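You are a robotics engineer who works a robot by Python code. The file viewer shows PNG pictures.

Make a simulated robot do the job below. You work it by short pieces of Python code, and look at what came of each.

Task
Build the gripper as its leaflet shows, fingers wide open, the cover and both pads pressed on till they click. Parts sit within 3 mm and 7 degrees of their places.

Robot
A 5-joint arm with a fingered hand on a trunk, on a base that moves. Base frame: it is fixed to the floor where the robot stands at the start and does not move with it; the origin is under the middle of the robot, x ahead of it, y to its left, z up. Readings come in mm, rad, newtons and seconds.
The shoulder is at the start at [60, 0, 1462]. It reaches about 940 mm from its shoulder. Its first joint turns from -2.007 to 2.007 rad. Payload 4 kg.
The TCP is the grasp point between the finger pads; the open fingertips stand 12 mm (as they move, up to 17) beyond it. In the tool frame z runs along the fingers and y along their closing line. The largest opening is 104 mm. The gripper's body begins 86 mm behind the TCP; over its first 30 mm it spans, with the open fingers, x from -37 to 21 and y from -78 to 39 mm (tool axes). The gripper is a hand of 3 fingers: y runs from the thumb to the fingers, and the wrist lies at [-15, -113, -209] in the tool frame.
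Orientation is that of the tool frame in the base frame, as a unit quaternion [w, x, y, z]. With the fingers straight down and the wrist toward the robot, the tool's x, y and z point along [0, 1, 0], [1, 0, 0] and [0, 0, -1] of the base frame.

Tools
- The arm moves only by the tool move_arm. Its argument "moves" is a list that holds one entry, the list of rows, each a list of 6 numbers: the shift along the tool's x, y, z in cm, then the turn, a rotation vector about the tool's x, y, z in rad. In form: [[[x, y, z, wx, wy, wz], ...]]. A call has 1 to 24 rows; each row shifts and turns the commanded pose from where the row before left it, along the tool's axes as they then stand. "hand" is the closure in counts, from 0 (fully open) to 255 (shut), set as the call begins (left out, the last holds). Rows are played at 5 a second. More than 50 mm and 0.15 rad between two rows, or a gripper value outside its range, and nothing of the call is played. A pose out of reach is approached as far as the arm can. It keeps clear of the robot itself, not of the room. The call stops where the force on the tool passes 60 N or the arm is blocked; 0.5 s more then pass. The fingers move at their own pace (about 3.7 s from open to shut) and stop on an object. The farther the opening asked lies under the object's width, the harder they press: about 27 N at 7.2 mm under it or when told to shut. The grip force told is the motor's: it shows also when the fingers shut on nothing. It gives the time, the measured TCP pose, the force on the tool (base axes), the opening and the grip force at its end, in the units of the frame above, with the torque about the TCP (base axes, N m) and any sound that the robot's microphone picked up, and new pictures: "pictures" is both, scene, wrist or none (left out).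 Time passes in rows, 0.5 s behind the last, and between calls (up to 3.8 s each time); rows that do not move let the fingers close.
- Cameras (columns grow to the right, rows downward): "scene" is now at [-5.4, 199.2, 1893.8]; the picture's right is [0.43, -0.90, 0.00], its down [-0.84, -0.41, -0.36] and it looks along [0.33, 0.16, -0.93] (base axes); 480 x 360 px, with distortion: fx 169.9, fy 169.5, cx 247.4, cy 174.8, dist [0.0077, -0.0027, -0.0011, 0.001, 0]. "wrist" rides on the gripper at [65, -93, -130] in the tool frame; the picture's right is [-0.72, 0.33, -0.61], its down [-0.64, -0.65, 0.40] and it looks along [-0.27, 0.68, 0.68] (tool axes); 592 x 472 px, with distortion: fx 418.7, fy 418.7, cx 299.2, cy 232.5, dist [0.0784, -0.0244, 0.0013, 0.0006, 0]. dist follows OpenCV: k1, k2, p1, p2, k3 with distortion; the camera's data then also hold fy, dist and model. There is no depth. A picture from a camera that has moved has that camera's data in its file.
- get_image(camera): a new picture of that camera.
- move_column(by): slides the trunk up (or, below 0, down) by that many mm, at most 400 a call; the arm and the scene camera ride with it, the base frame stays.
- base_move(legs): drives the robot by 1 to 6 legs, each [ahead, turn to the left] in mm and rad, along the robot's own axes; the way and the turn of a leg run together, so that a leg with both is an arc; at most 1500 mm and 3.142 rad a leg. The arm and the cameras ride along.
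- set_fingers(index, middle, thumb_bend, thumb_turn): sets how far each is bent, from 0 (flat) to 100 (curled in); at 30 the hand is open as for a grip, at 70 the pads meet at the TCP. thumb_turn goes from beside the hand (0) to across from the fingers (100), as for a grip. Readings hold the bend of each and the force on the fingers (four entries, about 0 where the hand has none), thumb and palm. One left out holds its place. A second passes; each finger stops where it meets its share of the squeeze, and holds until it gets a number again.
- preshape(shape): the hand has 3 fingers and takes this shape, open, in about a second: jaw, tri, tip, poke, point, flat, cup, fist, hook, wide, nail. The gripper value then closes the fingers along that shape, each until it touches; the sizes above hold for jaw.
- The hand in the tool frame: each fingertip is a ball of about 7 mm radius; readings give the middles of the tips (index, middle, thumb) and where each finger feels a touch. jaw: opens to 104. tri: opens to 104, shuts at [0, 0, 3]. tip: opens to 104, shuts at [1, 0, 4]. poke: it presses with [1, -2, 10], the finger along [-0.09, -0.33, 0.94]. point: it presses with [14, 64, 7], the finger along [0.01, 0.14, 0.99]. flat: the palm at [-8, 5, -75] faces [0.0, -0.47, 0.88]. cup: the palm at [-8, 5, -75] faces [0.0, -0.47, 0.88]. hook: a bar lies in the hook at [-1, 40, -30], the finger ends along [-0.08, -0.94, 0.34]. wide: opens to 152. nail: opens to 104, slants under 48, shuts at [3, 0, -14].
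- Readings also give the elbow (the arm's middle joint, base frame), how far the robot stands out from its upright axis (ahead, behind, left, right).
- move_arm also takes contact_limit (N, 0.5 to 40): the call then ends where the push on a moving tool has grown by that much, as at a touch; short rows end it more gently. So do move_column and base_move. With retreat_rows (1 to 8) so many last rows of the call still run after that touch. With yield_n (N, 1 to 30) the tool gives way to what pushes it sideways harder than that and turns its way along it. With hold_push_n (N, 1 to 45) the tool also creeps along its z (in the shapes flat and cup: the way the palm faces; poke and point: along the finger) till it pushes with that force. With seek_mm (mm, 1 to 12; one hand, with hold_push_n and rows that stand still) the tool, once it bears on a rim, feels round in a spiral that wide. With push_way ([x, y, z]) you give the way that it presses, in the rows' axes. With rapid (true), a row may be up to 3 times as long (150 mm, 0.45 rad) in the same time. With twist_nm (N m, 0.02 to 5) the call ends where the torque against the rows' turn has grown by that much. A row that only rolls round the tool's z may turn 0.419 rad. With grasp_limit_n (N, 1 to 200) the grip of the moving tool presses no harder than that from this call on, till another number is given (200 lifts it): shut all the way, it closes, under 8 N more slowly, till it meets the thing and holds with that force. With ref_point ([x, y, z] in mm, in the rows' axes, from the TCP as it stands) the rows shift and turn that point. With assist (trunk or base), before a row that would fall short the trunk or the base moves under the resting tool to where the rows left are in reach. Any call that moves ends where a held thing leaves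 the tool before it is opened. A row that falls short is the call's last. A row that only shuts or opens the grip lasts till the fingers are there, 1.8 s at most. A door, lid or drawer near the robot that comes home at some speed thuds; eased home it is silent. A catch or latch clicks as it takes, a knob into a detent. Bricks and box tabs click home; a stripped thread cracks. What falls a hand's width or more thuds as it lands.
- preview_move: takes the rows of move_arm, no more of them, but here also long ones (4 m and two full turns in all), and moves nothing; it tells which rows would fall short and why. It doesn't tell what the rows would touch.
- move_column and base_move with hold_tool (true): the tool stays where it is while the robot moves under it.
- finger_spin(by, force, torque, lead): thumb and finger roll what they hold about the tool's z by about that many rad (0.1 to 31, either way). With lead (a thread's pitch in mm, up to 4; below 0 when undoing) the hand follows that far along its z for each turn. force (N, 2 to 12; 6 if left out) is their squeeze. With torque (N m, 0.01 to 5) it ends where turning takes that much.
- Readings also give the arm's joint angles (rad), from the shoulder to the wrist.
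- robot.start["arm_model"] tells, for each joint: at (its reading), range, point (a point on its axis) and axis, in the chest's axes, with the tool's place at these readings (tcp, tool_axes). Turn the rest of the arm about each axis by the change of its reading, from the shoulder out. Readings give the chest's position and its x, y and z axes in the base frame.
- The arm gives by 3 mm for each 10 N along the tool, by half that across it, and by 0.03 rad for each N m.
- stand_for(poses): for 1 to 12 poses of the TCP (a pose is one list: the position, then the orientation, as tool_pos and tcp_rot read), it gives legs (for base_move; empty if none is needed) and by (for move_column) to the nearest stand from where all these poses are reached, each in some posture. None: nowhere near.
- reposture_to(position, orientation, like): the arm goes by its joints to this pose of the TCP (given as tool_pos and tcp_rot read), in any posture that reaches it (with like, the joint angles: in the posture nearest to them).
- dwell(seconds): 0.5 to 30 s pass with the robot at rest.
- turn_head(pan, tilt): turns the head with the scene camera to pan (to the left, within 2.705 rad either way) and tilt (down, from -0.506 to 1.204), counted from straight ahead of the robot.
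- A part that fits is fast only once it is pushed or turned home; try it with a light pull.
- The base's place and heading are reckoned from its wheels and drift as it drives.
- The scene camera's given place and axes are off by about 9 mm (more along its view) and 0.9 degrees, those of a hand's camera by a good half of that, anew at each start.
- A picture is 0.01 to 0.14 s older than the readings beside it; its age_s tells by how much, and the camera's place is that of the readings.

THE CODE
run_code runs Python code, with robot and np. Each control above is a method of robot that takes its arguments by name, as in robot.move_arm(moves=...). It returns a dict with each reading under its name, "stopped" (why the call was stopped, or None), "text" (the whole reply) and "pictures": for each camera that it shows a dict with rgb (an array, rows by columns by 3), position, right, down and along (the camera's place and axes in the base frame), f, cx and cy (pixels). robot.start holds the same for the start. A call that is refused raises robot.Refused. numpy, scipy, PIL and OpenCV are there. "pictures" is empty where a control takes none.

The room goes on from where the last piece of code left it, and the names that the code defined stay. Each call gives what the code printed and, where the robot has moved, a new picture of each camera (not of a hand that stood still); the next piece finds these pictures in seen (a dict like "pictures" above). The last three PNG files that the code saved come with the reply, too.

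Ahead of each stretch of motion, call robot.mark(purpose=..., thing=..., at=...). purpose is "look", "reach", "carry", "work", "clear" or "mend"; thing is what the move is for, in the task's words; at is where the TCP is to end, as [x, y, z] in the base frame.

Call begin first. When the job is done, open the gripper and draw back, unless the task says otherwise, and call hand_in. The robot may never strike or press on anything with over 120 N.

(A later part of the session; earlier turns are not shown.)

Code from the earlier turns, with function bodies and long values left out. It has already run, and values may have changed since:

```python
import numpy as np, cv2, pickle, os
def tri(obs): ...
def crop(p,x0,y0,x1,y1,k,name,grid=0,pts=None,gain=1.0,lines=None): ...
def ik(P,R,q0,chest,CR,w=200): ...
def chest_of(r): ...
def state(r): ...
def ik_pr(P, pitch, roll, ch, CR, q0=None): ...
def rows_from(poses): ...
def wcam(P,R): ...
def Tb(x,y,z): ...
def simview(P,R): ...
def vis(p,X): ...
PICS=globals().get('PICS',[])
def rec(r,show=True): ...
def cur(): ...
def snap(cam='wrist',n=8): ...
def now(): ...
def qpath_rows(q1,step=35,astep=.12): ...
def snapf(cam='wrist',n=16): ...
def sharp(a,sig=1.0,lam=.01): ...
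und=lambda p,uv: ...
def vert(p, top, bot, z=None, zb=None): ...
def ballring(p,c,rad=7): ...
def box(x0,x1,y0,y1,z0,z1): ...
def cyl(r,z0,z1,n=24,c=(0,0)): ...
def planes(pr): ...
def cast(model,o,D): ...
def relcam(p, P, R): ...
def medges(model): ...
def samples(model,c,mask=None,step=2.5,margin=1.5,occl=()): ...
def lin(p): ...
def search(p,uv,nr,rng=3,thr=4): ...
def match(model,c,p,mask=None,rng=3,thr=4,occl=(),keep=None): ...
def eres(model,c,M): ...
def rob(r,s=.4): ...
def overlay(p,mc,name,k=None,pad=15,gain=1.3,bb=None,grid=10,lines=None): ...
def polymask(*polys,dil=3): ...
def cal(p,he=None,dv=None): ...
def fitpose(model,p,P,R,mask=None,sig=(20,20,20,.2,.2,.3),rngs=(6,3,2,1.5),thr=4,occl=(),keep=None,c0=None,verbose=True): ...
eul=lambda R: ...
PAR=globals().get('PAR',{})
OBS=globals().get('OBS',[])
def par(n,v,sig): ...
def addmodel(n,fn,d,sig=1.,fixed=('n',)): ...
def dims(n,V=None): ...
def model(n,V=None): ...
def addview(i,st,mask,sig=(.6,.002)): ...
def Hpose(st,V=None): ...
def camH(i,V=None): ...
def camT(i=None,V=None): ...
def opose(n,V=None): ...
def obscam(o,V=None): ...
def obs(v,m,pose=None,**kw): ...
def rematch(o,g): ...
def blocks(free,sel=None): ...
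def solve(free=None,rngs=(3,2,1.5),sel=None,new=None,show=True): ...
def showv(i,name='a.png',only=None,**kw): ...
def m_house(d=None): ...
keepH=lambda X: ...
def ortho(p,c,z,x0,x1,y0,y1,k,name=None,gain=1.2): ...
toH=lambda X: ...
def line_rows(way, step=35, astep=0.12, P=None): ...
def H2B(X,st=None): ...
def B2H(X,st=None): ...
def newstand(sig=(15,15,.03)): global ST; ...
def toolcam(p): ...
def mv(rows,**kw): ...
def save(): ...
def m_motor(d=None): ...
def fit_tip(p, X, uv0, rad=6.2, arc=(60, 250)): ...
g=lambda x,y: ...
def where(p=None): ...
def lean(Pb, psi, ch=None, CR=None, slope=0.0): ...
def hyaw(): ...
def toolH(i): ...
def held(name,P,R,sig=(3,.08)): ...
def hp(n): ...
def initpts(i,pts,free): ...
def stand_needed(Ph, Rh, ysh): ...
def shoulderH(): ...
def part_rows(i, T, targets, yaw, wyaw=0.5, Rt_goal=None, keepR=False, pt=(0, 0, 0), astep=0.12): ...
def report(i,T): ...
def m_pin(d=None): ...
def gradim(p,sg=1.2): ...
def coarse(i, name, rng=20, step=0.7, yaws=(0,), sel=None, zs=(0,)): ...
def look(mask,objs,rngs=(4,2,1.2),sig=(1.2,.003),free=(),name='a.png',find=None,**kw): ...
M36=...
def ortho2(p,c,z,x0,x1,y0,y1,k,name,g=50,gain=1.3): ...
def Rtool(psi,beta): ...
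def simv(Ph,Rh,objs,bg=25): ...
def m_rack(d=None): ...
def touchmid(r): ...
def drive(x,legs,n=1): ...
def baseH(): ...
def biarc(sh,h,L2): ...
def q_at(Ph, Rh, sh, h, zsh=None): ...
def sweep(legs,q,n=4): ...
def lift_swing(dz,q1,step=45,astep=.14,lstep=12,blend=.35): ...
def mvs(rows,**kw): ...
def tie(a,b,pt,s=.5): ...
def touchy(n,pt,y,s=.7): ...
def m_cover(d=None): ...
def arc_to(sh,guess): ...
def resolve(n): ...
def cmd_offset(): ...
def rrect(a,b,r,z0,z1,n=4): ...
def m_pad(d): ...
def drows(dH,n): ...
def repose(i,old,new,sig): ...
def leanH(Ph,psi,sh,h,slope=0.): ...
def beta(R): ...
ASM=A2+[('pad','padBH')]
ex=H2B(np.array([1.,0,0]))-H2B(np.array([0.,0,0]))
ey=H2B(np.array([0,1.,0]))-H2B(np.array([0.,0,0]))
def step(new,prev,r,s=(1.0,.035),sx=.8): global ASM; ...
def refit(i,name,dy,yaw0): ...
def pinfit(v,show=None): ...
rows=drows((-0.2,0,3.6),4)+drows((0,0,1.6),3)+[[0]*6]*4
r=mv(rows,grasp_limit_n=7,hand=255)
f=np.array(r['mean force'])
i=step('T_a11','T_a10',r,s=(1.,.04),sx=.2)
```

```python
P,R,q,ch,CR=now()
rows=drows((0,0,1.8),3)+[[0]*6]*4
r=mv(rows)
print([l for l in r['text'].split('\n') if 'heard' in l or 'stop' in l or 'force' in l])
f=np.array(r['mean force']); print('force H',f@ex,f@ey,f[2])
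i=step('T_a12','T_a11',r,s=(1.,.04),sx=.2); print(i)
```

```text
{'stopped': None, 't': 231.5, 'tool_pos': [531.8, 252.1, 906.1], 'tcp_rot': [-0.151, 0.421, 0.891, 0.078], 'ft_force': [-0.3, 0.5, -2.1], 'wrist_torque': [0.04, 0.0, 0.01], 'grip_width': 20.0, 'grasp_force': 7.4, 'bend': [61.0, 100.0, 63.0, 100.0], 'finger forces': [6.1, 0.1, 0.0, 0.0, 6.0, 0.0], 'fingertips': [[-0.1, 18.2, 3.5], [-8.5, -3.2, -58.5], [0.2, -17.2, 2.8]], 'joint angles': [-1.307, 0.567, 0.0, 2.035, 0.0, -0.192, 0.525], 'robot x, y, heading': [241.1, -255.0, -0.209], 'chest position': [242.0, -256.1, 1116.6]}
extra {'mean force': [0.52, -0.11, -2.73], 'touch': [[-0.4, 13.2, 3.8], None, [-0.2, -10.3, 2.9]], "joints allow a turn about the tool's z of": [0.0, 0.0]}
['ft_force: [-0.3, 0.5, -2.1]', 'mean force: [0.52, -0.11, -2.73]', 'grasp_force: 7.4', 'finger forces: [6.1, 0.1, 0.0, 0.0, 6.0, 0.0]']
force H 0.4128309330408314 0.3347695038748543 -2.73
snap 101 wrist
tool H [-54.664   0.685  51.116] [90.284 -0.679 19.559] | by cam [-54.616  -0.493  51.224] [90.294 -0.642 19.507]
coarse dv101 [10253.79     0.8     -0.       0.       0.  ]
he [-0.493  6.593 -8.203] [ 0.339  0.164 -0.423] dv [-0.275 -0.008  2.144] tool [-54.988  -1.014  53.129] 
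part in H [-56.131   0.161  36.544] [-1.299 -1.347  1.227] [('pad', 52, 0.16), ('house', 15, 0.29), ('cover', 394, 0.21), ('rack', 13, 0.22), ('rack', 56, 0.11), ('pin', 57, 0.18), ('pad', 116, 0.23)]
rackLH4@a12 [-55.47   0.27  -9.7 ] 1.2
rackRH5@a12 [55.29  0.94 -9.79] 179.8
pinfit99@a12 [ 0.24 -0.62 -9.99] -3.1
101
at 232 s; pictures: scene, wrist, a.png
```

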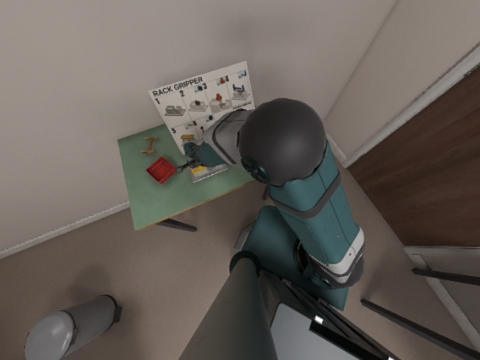

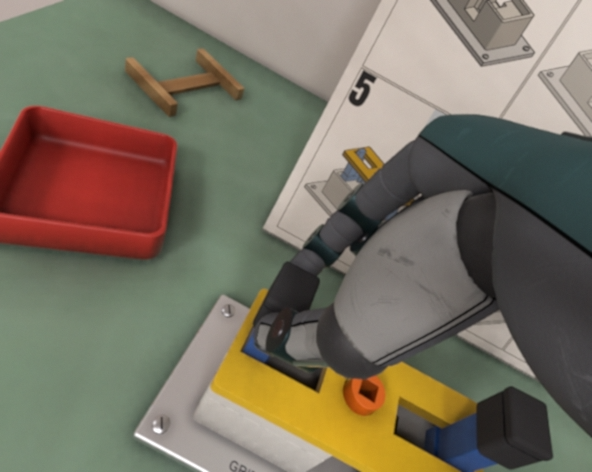

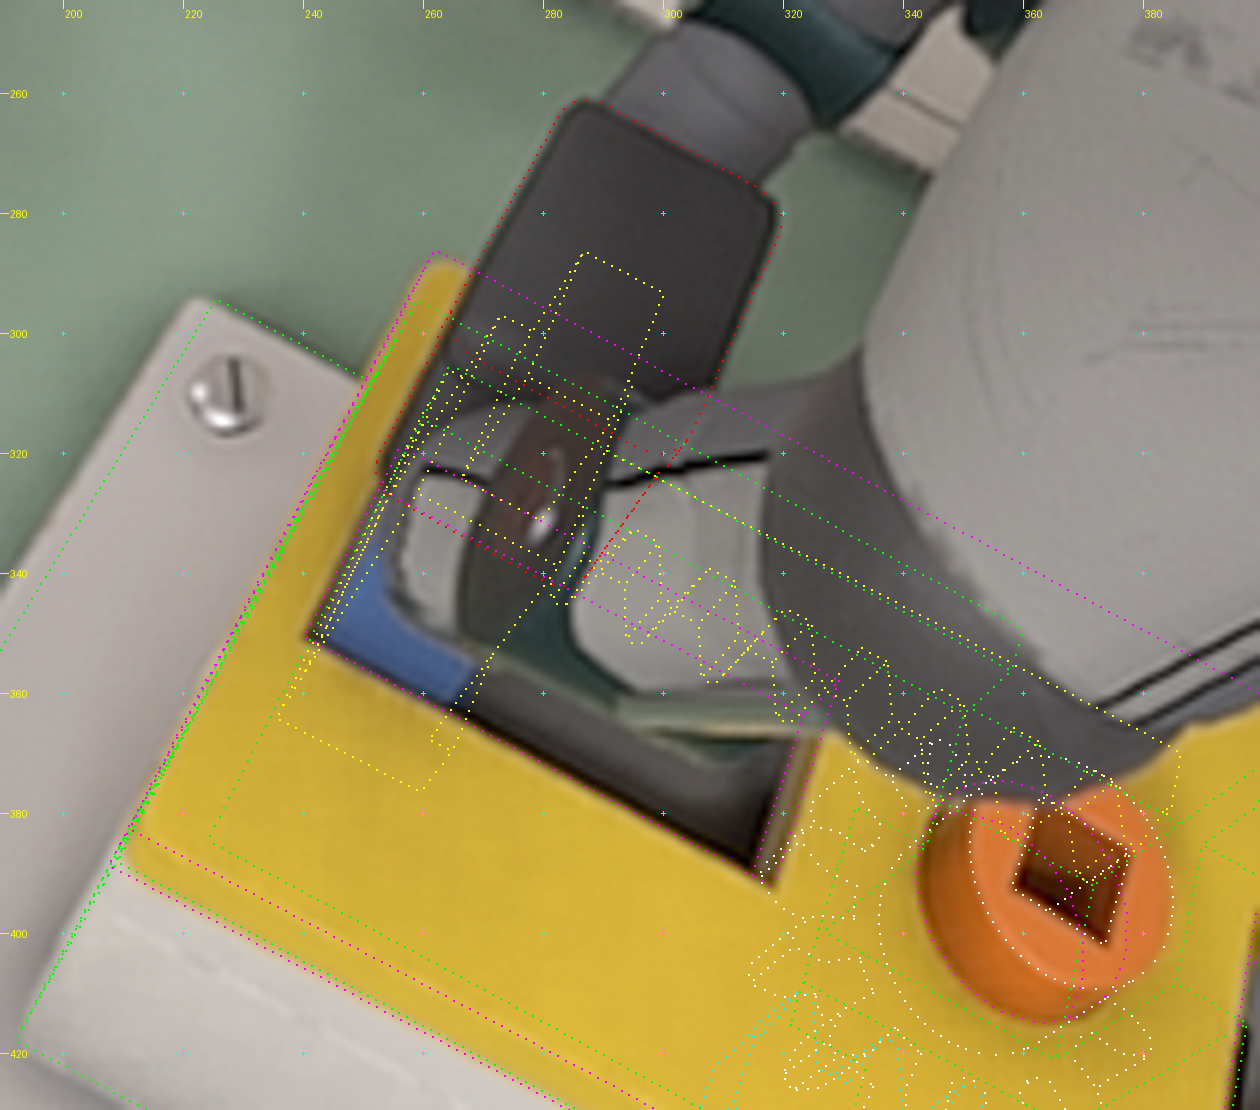

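```python
P,R,q,ch,CR=now()
Pend=H2B(np.array([-10.,-110,150]))
robot.mark(purpose='clear',thing='pad',at=[float(x) for x in Pend])
rows=drows((0,0,-1.4),1)+[[0]*6]*3+line_rows([(P+np.array([0,0,24.]),None,None,12),(P+np.array([0,0,50.])+ex*6,None,None,14)])
r=mv(rows,hand=160)
print([l for l in r['text'].split('\n') if 'heard' in l or 'stop' in l or 'force' in l])
par('padAH',[-55.8,0.2,34.5,-0.01],[2,1.,1.5,.05]); par('padBH2',PAR['padBH'].copy(),[2,1.,1.5,.05])
nm=[];A2=ASM[:2]
for (m,p),sg in zip(ASM[2:5],([1,.3,.3,.01],[1,.3,.3,.01],[.5,.5,.3,.1])):
    n=p.split('@')[0]+'@c2'; par(n,PAR[p].copy(),sg); nm.append(n); A2.append((m,n))
ASM=A2+[('pad','padBH2'),('pad','padAH')]
i=look(M36,ASM,free=nm+['padAH','padBH2'],find=4,k=4)
for n in nm+['padAH','padBH2']: print(n,np.round(PAR[n][:3],2),np.degrees(PAR[n][3]).round(1))
```

```text
{'stopped': None, 't': 233.5, 'tool_pos': [536.6, 245.0, 955.1], 'tcp_rot': [-0.15, 0.424, 0.89, 0.079], 'ft_force': [-0.5, -0.7, 0.3], 'wrist_torque': [0.01, 0.02, -0.01], 'grip_width': 37.5, 'grasp_force': 0.0, 'bend': [55.0, 93.0, 56.0, 100.0], 'finger forces': [0.0, 0.1, 0.0, 0.0, 0.0, 0.0], 'fingertips': [[-0.2, 25.9, 3.8], [-9.1, -4.2, -47.1], [-0.3, -26.9, 2.6]], 'joint angles': [-1.297, 0.45, 0.0, 2.047, 0.0, -0.087, 0.524], 'robot x, y, heading': [241.1, -255.0, -0.209], 'chest position': [241.9, -256.5, 1116.6]}
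extra {"joints allow a turn about the tool's z of": [0.0, 0.0]}
['ft_force: [-0.5, -0.7, 0.3]', 'grasp_force: 0.0', 'finger forces: [0.0, 0.1, 0.0, 0.0, 0.0, 0.0]']
snap 102 wrist
tool H [-46.126  -0.055 100.116] [89.904 -0.768 19.501] | by cam [-47.892  -0.862  99.778] [89.751 -0.683 19.549]
coarse dv102 [6644.33   -0.     -0.8     0.      0.  ]
rackLH4@c2 [-56.18   0.25  -9.71] 1.2
rackRH5@c2 [55.22  0.91 -9.81] 179.8
pinfit99@c2 [  0.15  -0.74 -10.02] -2.7
padAH [-55.7    0.15  34.02] -0.4
padBH2 [54.96  0.77 34.09] 1.7
at 234 s; pictures: scene, wrist, a.png
```

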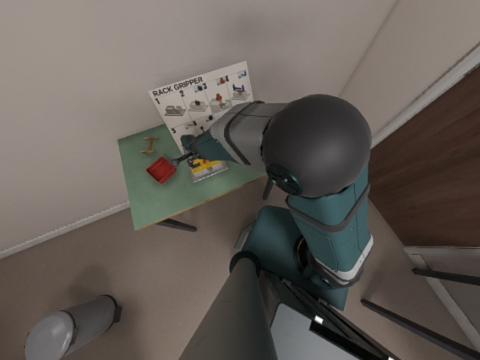

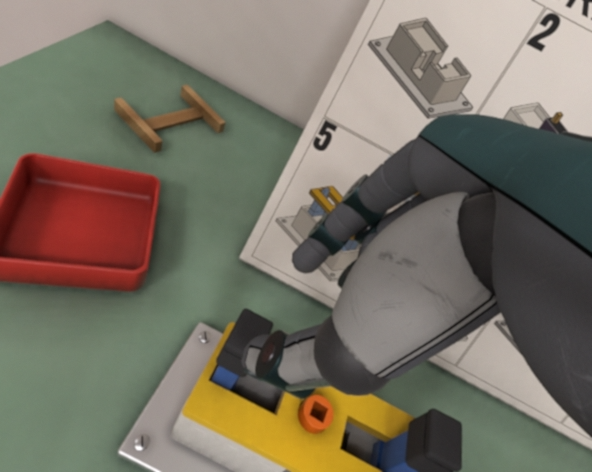

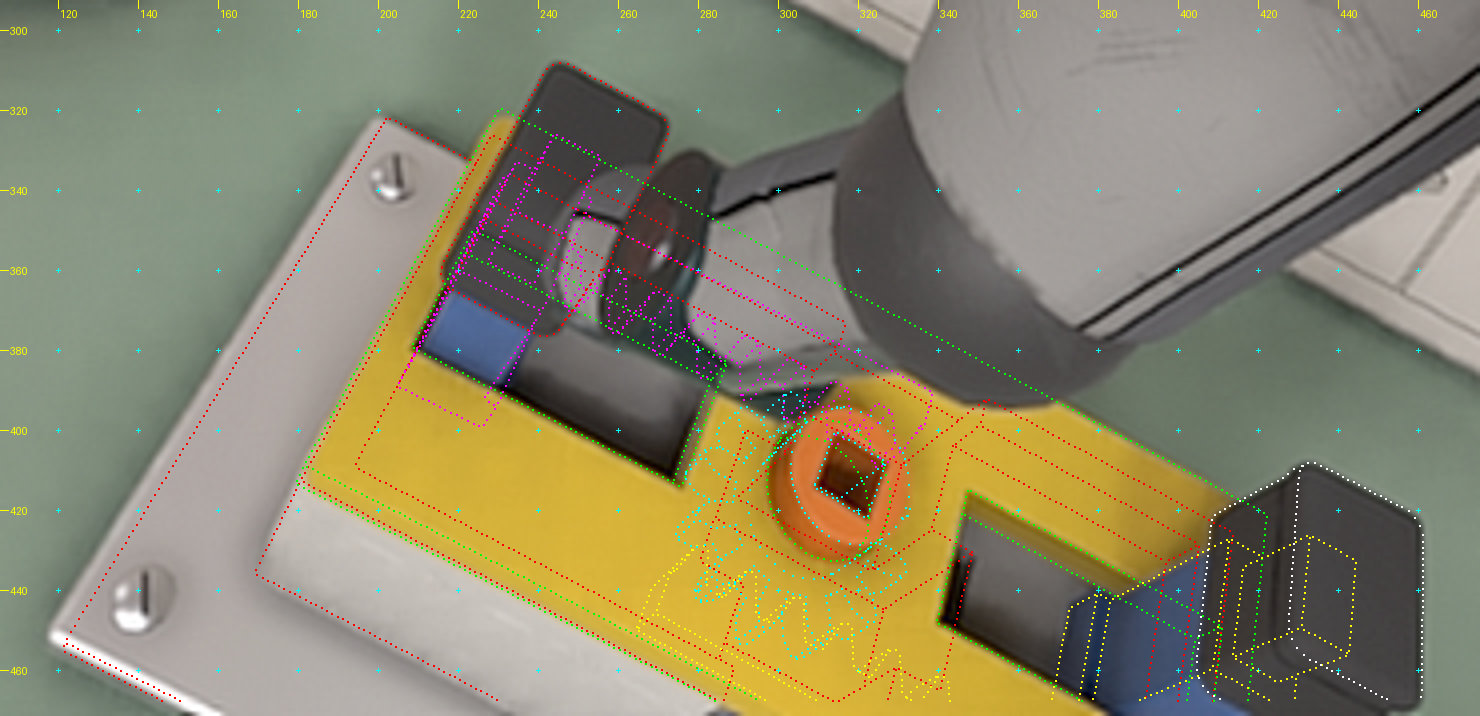

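```python
Pend=H2B(np.array([120.,-65,150]))
robot.mark(purpose='clear',thing='gripper',at=[float(x) for x in Pend])
P,R,q,ch,CR=now()
rows=line_rows([(H2B(np.array([-10.,-18,132])),None,q[4]-.1,30),(Pend,None,q[4]-.45,30)])
print(line_rows.q,len(rows))
r=mv(rows,hand=0,grasp_limit_n=200)
print([l for l in r['text'].split('\n') if 'heard' in l or 'stop' in l or 'force' in l])
```

```text
[-1.042  0.075  2.377 -0.043  0.074] 7
{'stopped': None, 't': 236.1, 'tool_pos': [590.4, 77.9, 1006.4], 'tcp_rot': [-0.005, 0.385, 0.922, 0.049], 'ft_force': [-0.1, 0.1, 0.3], 'wrist_torque': [-0.01, 0.01, -0.02], 'grip_width': 95.9, 'grasp_force': 0.1, 'bend': [31.0, 93.0, 34.0, 98.0], 'finger forces': [0.0, 0.1, 0.0, 0.0, 0.0, 0.0], 'fingertips': [[0.5, 57.1, 3.0], [-9.1, -4.2, -47.1], [0.1, -59.3, 0.9]], 'joint angles': [-1.044, 0.073, 0.0, 2.374, 0.0, -0.04, 0.073], 'robot x, y, heading': [241.1, -255.0, -0.209], 'chest position': [241.9, -256.4, 1116.7]}
extra {"joints allow a turn about the tool's z of": [0.0, 0.0]}
['ft_force: [-0.1, 0.1, 0.3]', 'grasp_force: 0.1', 'finger forces: [0.0, 0.1, 0.0, 0.0, 0.0, 0.0]']
at 236 s; pictures: scene, wrist
```

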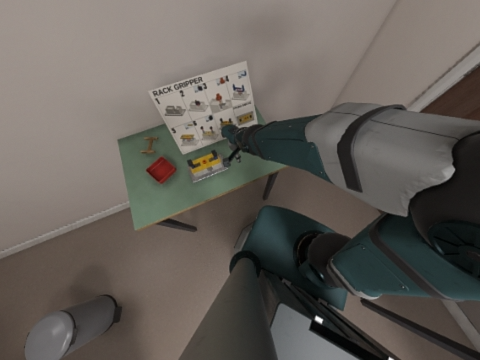

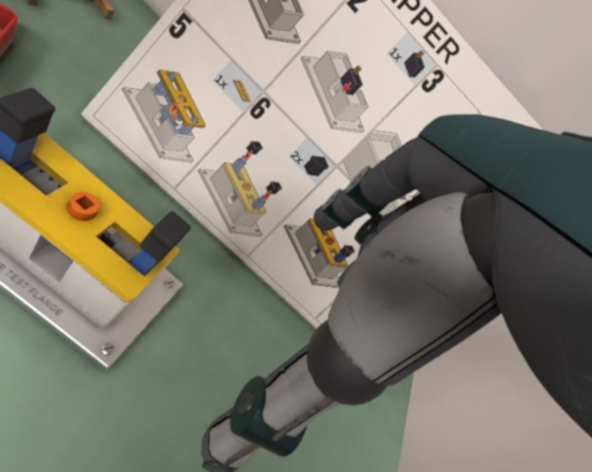

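```python
par('coverF',PAR['coverH'].copy(),[1,1,1,.02])
A=[ASM[0],('cover','coverF')]+ASM[2:]
names=[p for m,p in A if p]
i=look(M36,A,free=[],find=8,k=5)
for o in OBS:
    if o['v']==102 and o['m']=='cover': o['pose']='coverF'
os_=[o for o in OBS if o['v'] in (102,i)]
solve(free=names+['dv102','dv%d'%i],rngs=(2,1.5,1.2),new=os_,sel=os_,show=False)
for n in names+['coverH','motorH']: print(n,np.round(PAR[n][:3],2),np.degrees(PAR[n][-1]).round(1))
print([(o['v'],o['m'],len(o['M']['I']),float(np.mean(np.abs(eres(model(o['m']),obscam(o),o['M']))).round(2))) for o in os_ if len(o['M']['I'])])
showv(i,name='a.png',k=4,bb=(0,70,220,380))
ps=snapf('scene'); crop(ps,105,50,305,240,5,'b.png')
print(cur().get('heard'))
```

```text
snap 103 wrist
tool H [117.574 -63.452 151.416] [95.538 -4.959  2.699] | by cam [117.228 -63.455 151.577] [95.567 -5.108  2.827]
coarse dv103 [11480.06    -0.8     -0.       0.       0.  ]
coverF [-0.04  0.33  0.15] 0.4
rackLH4@c2 [-55.69   0.25  -9.77] 0.9
rackRH5@c2 [54.97  1.   -9.81] 179.8
pinfit99@c2 [ -0.01  -0.68 -10.07] -3.4
padBH2 [54.92  1.07 33.68] 2.0
padAH [-55.8    0.51  33.42] -0.3
coverH [0.17 0.13 0.48] 0.4
motorH [  9.72   0.28 -47.2 ] 0.7
[(102, 'house', 12, 0.34), (102, 'cover', 253, 0.23), (102, 'rack', 19, 0.33), (102, 'rack', 41, 0.13), (102, 'pin', 50, 0.18), (102, 'pad', 82, 0.12), (102, 'pad', 51, 0.15), (103, 'house', 80, 0.2), (103, 'cover', 358, 0.24), (103, 'rack', 39, 0.16), (103, 'rack', 17, 0.27), (103, 'pin', 60, 0.22), (103, 'pad', 90, 0.13), (103, 'pad', 72, 0.12)]
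snap 104 scene
None
at 241 s; pictures: a.png, b.png
```

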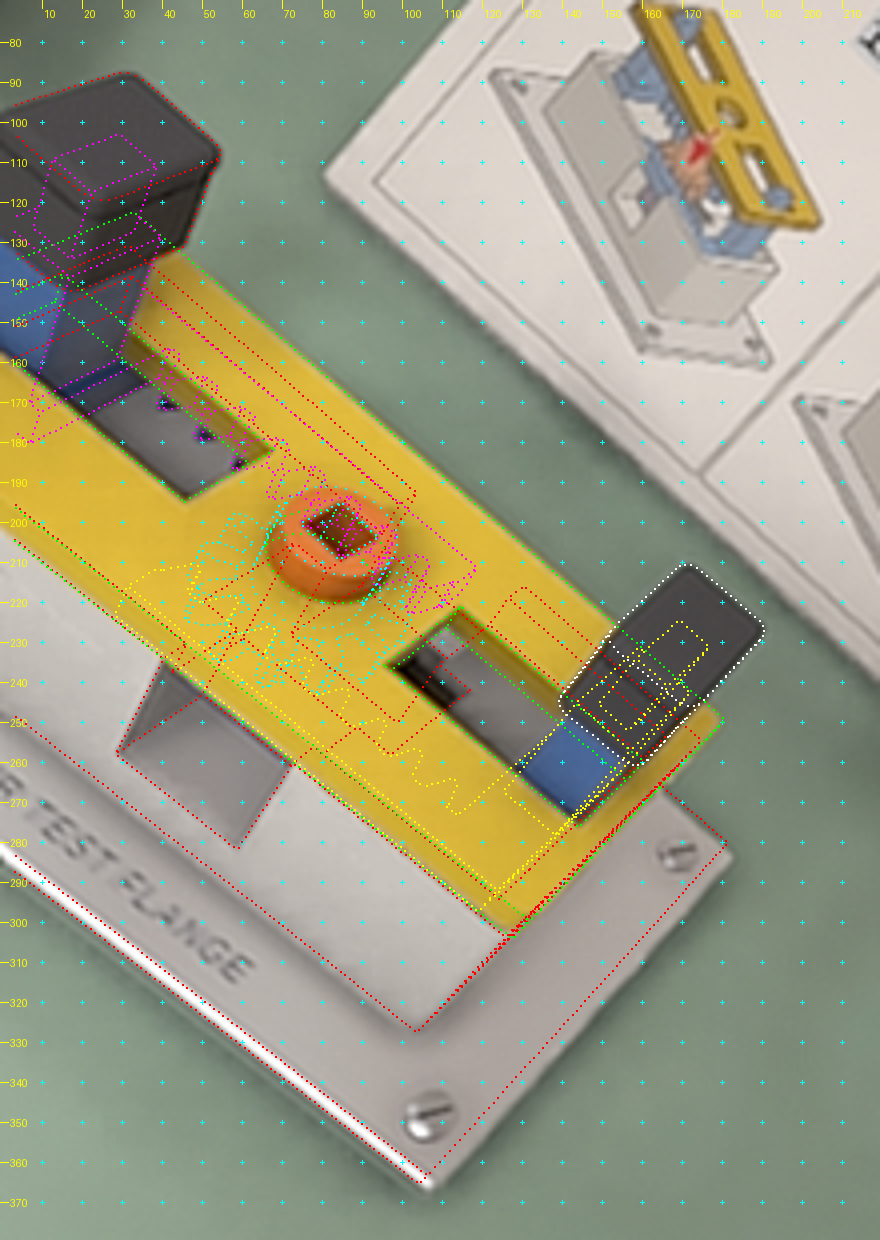

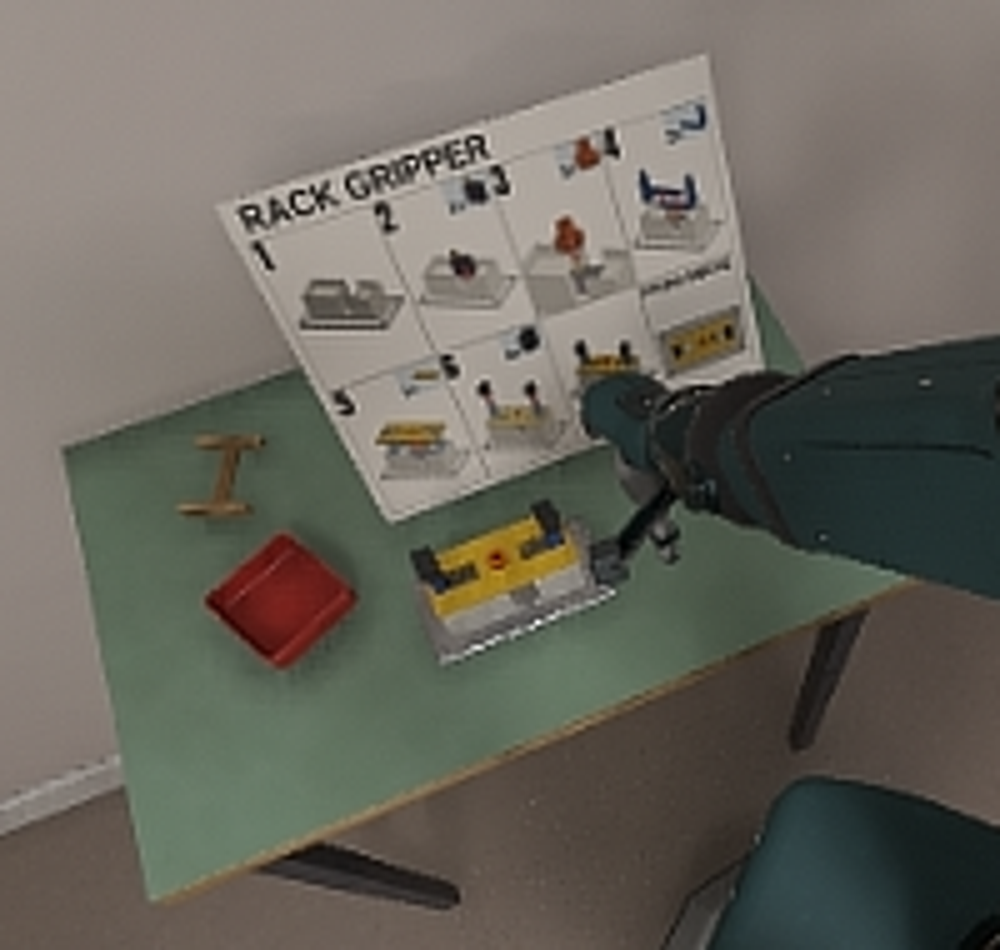

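Request:
hand_in()

```text
Handed in.
```

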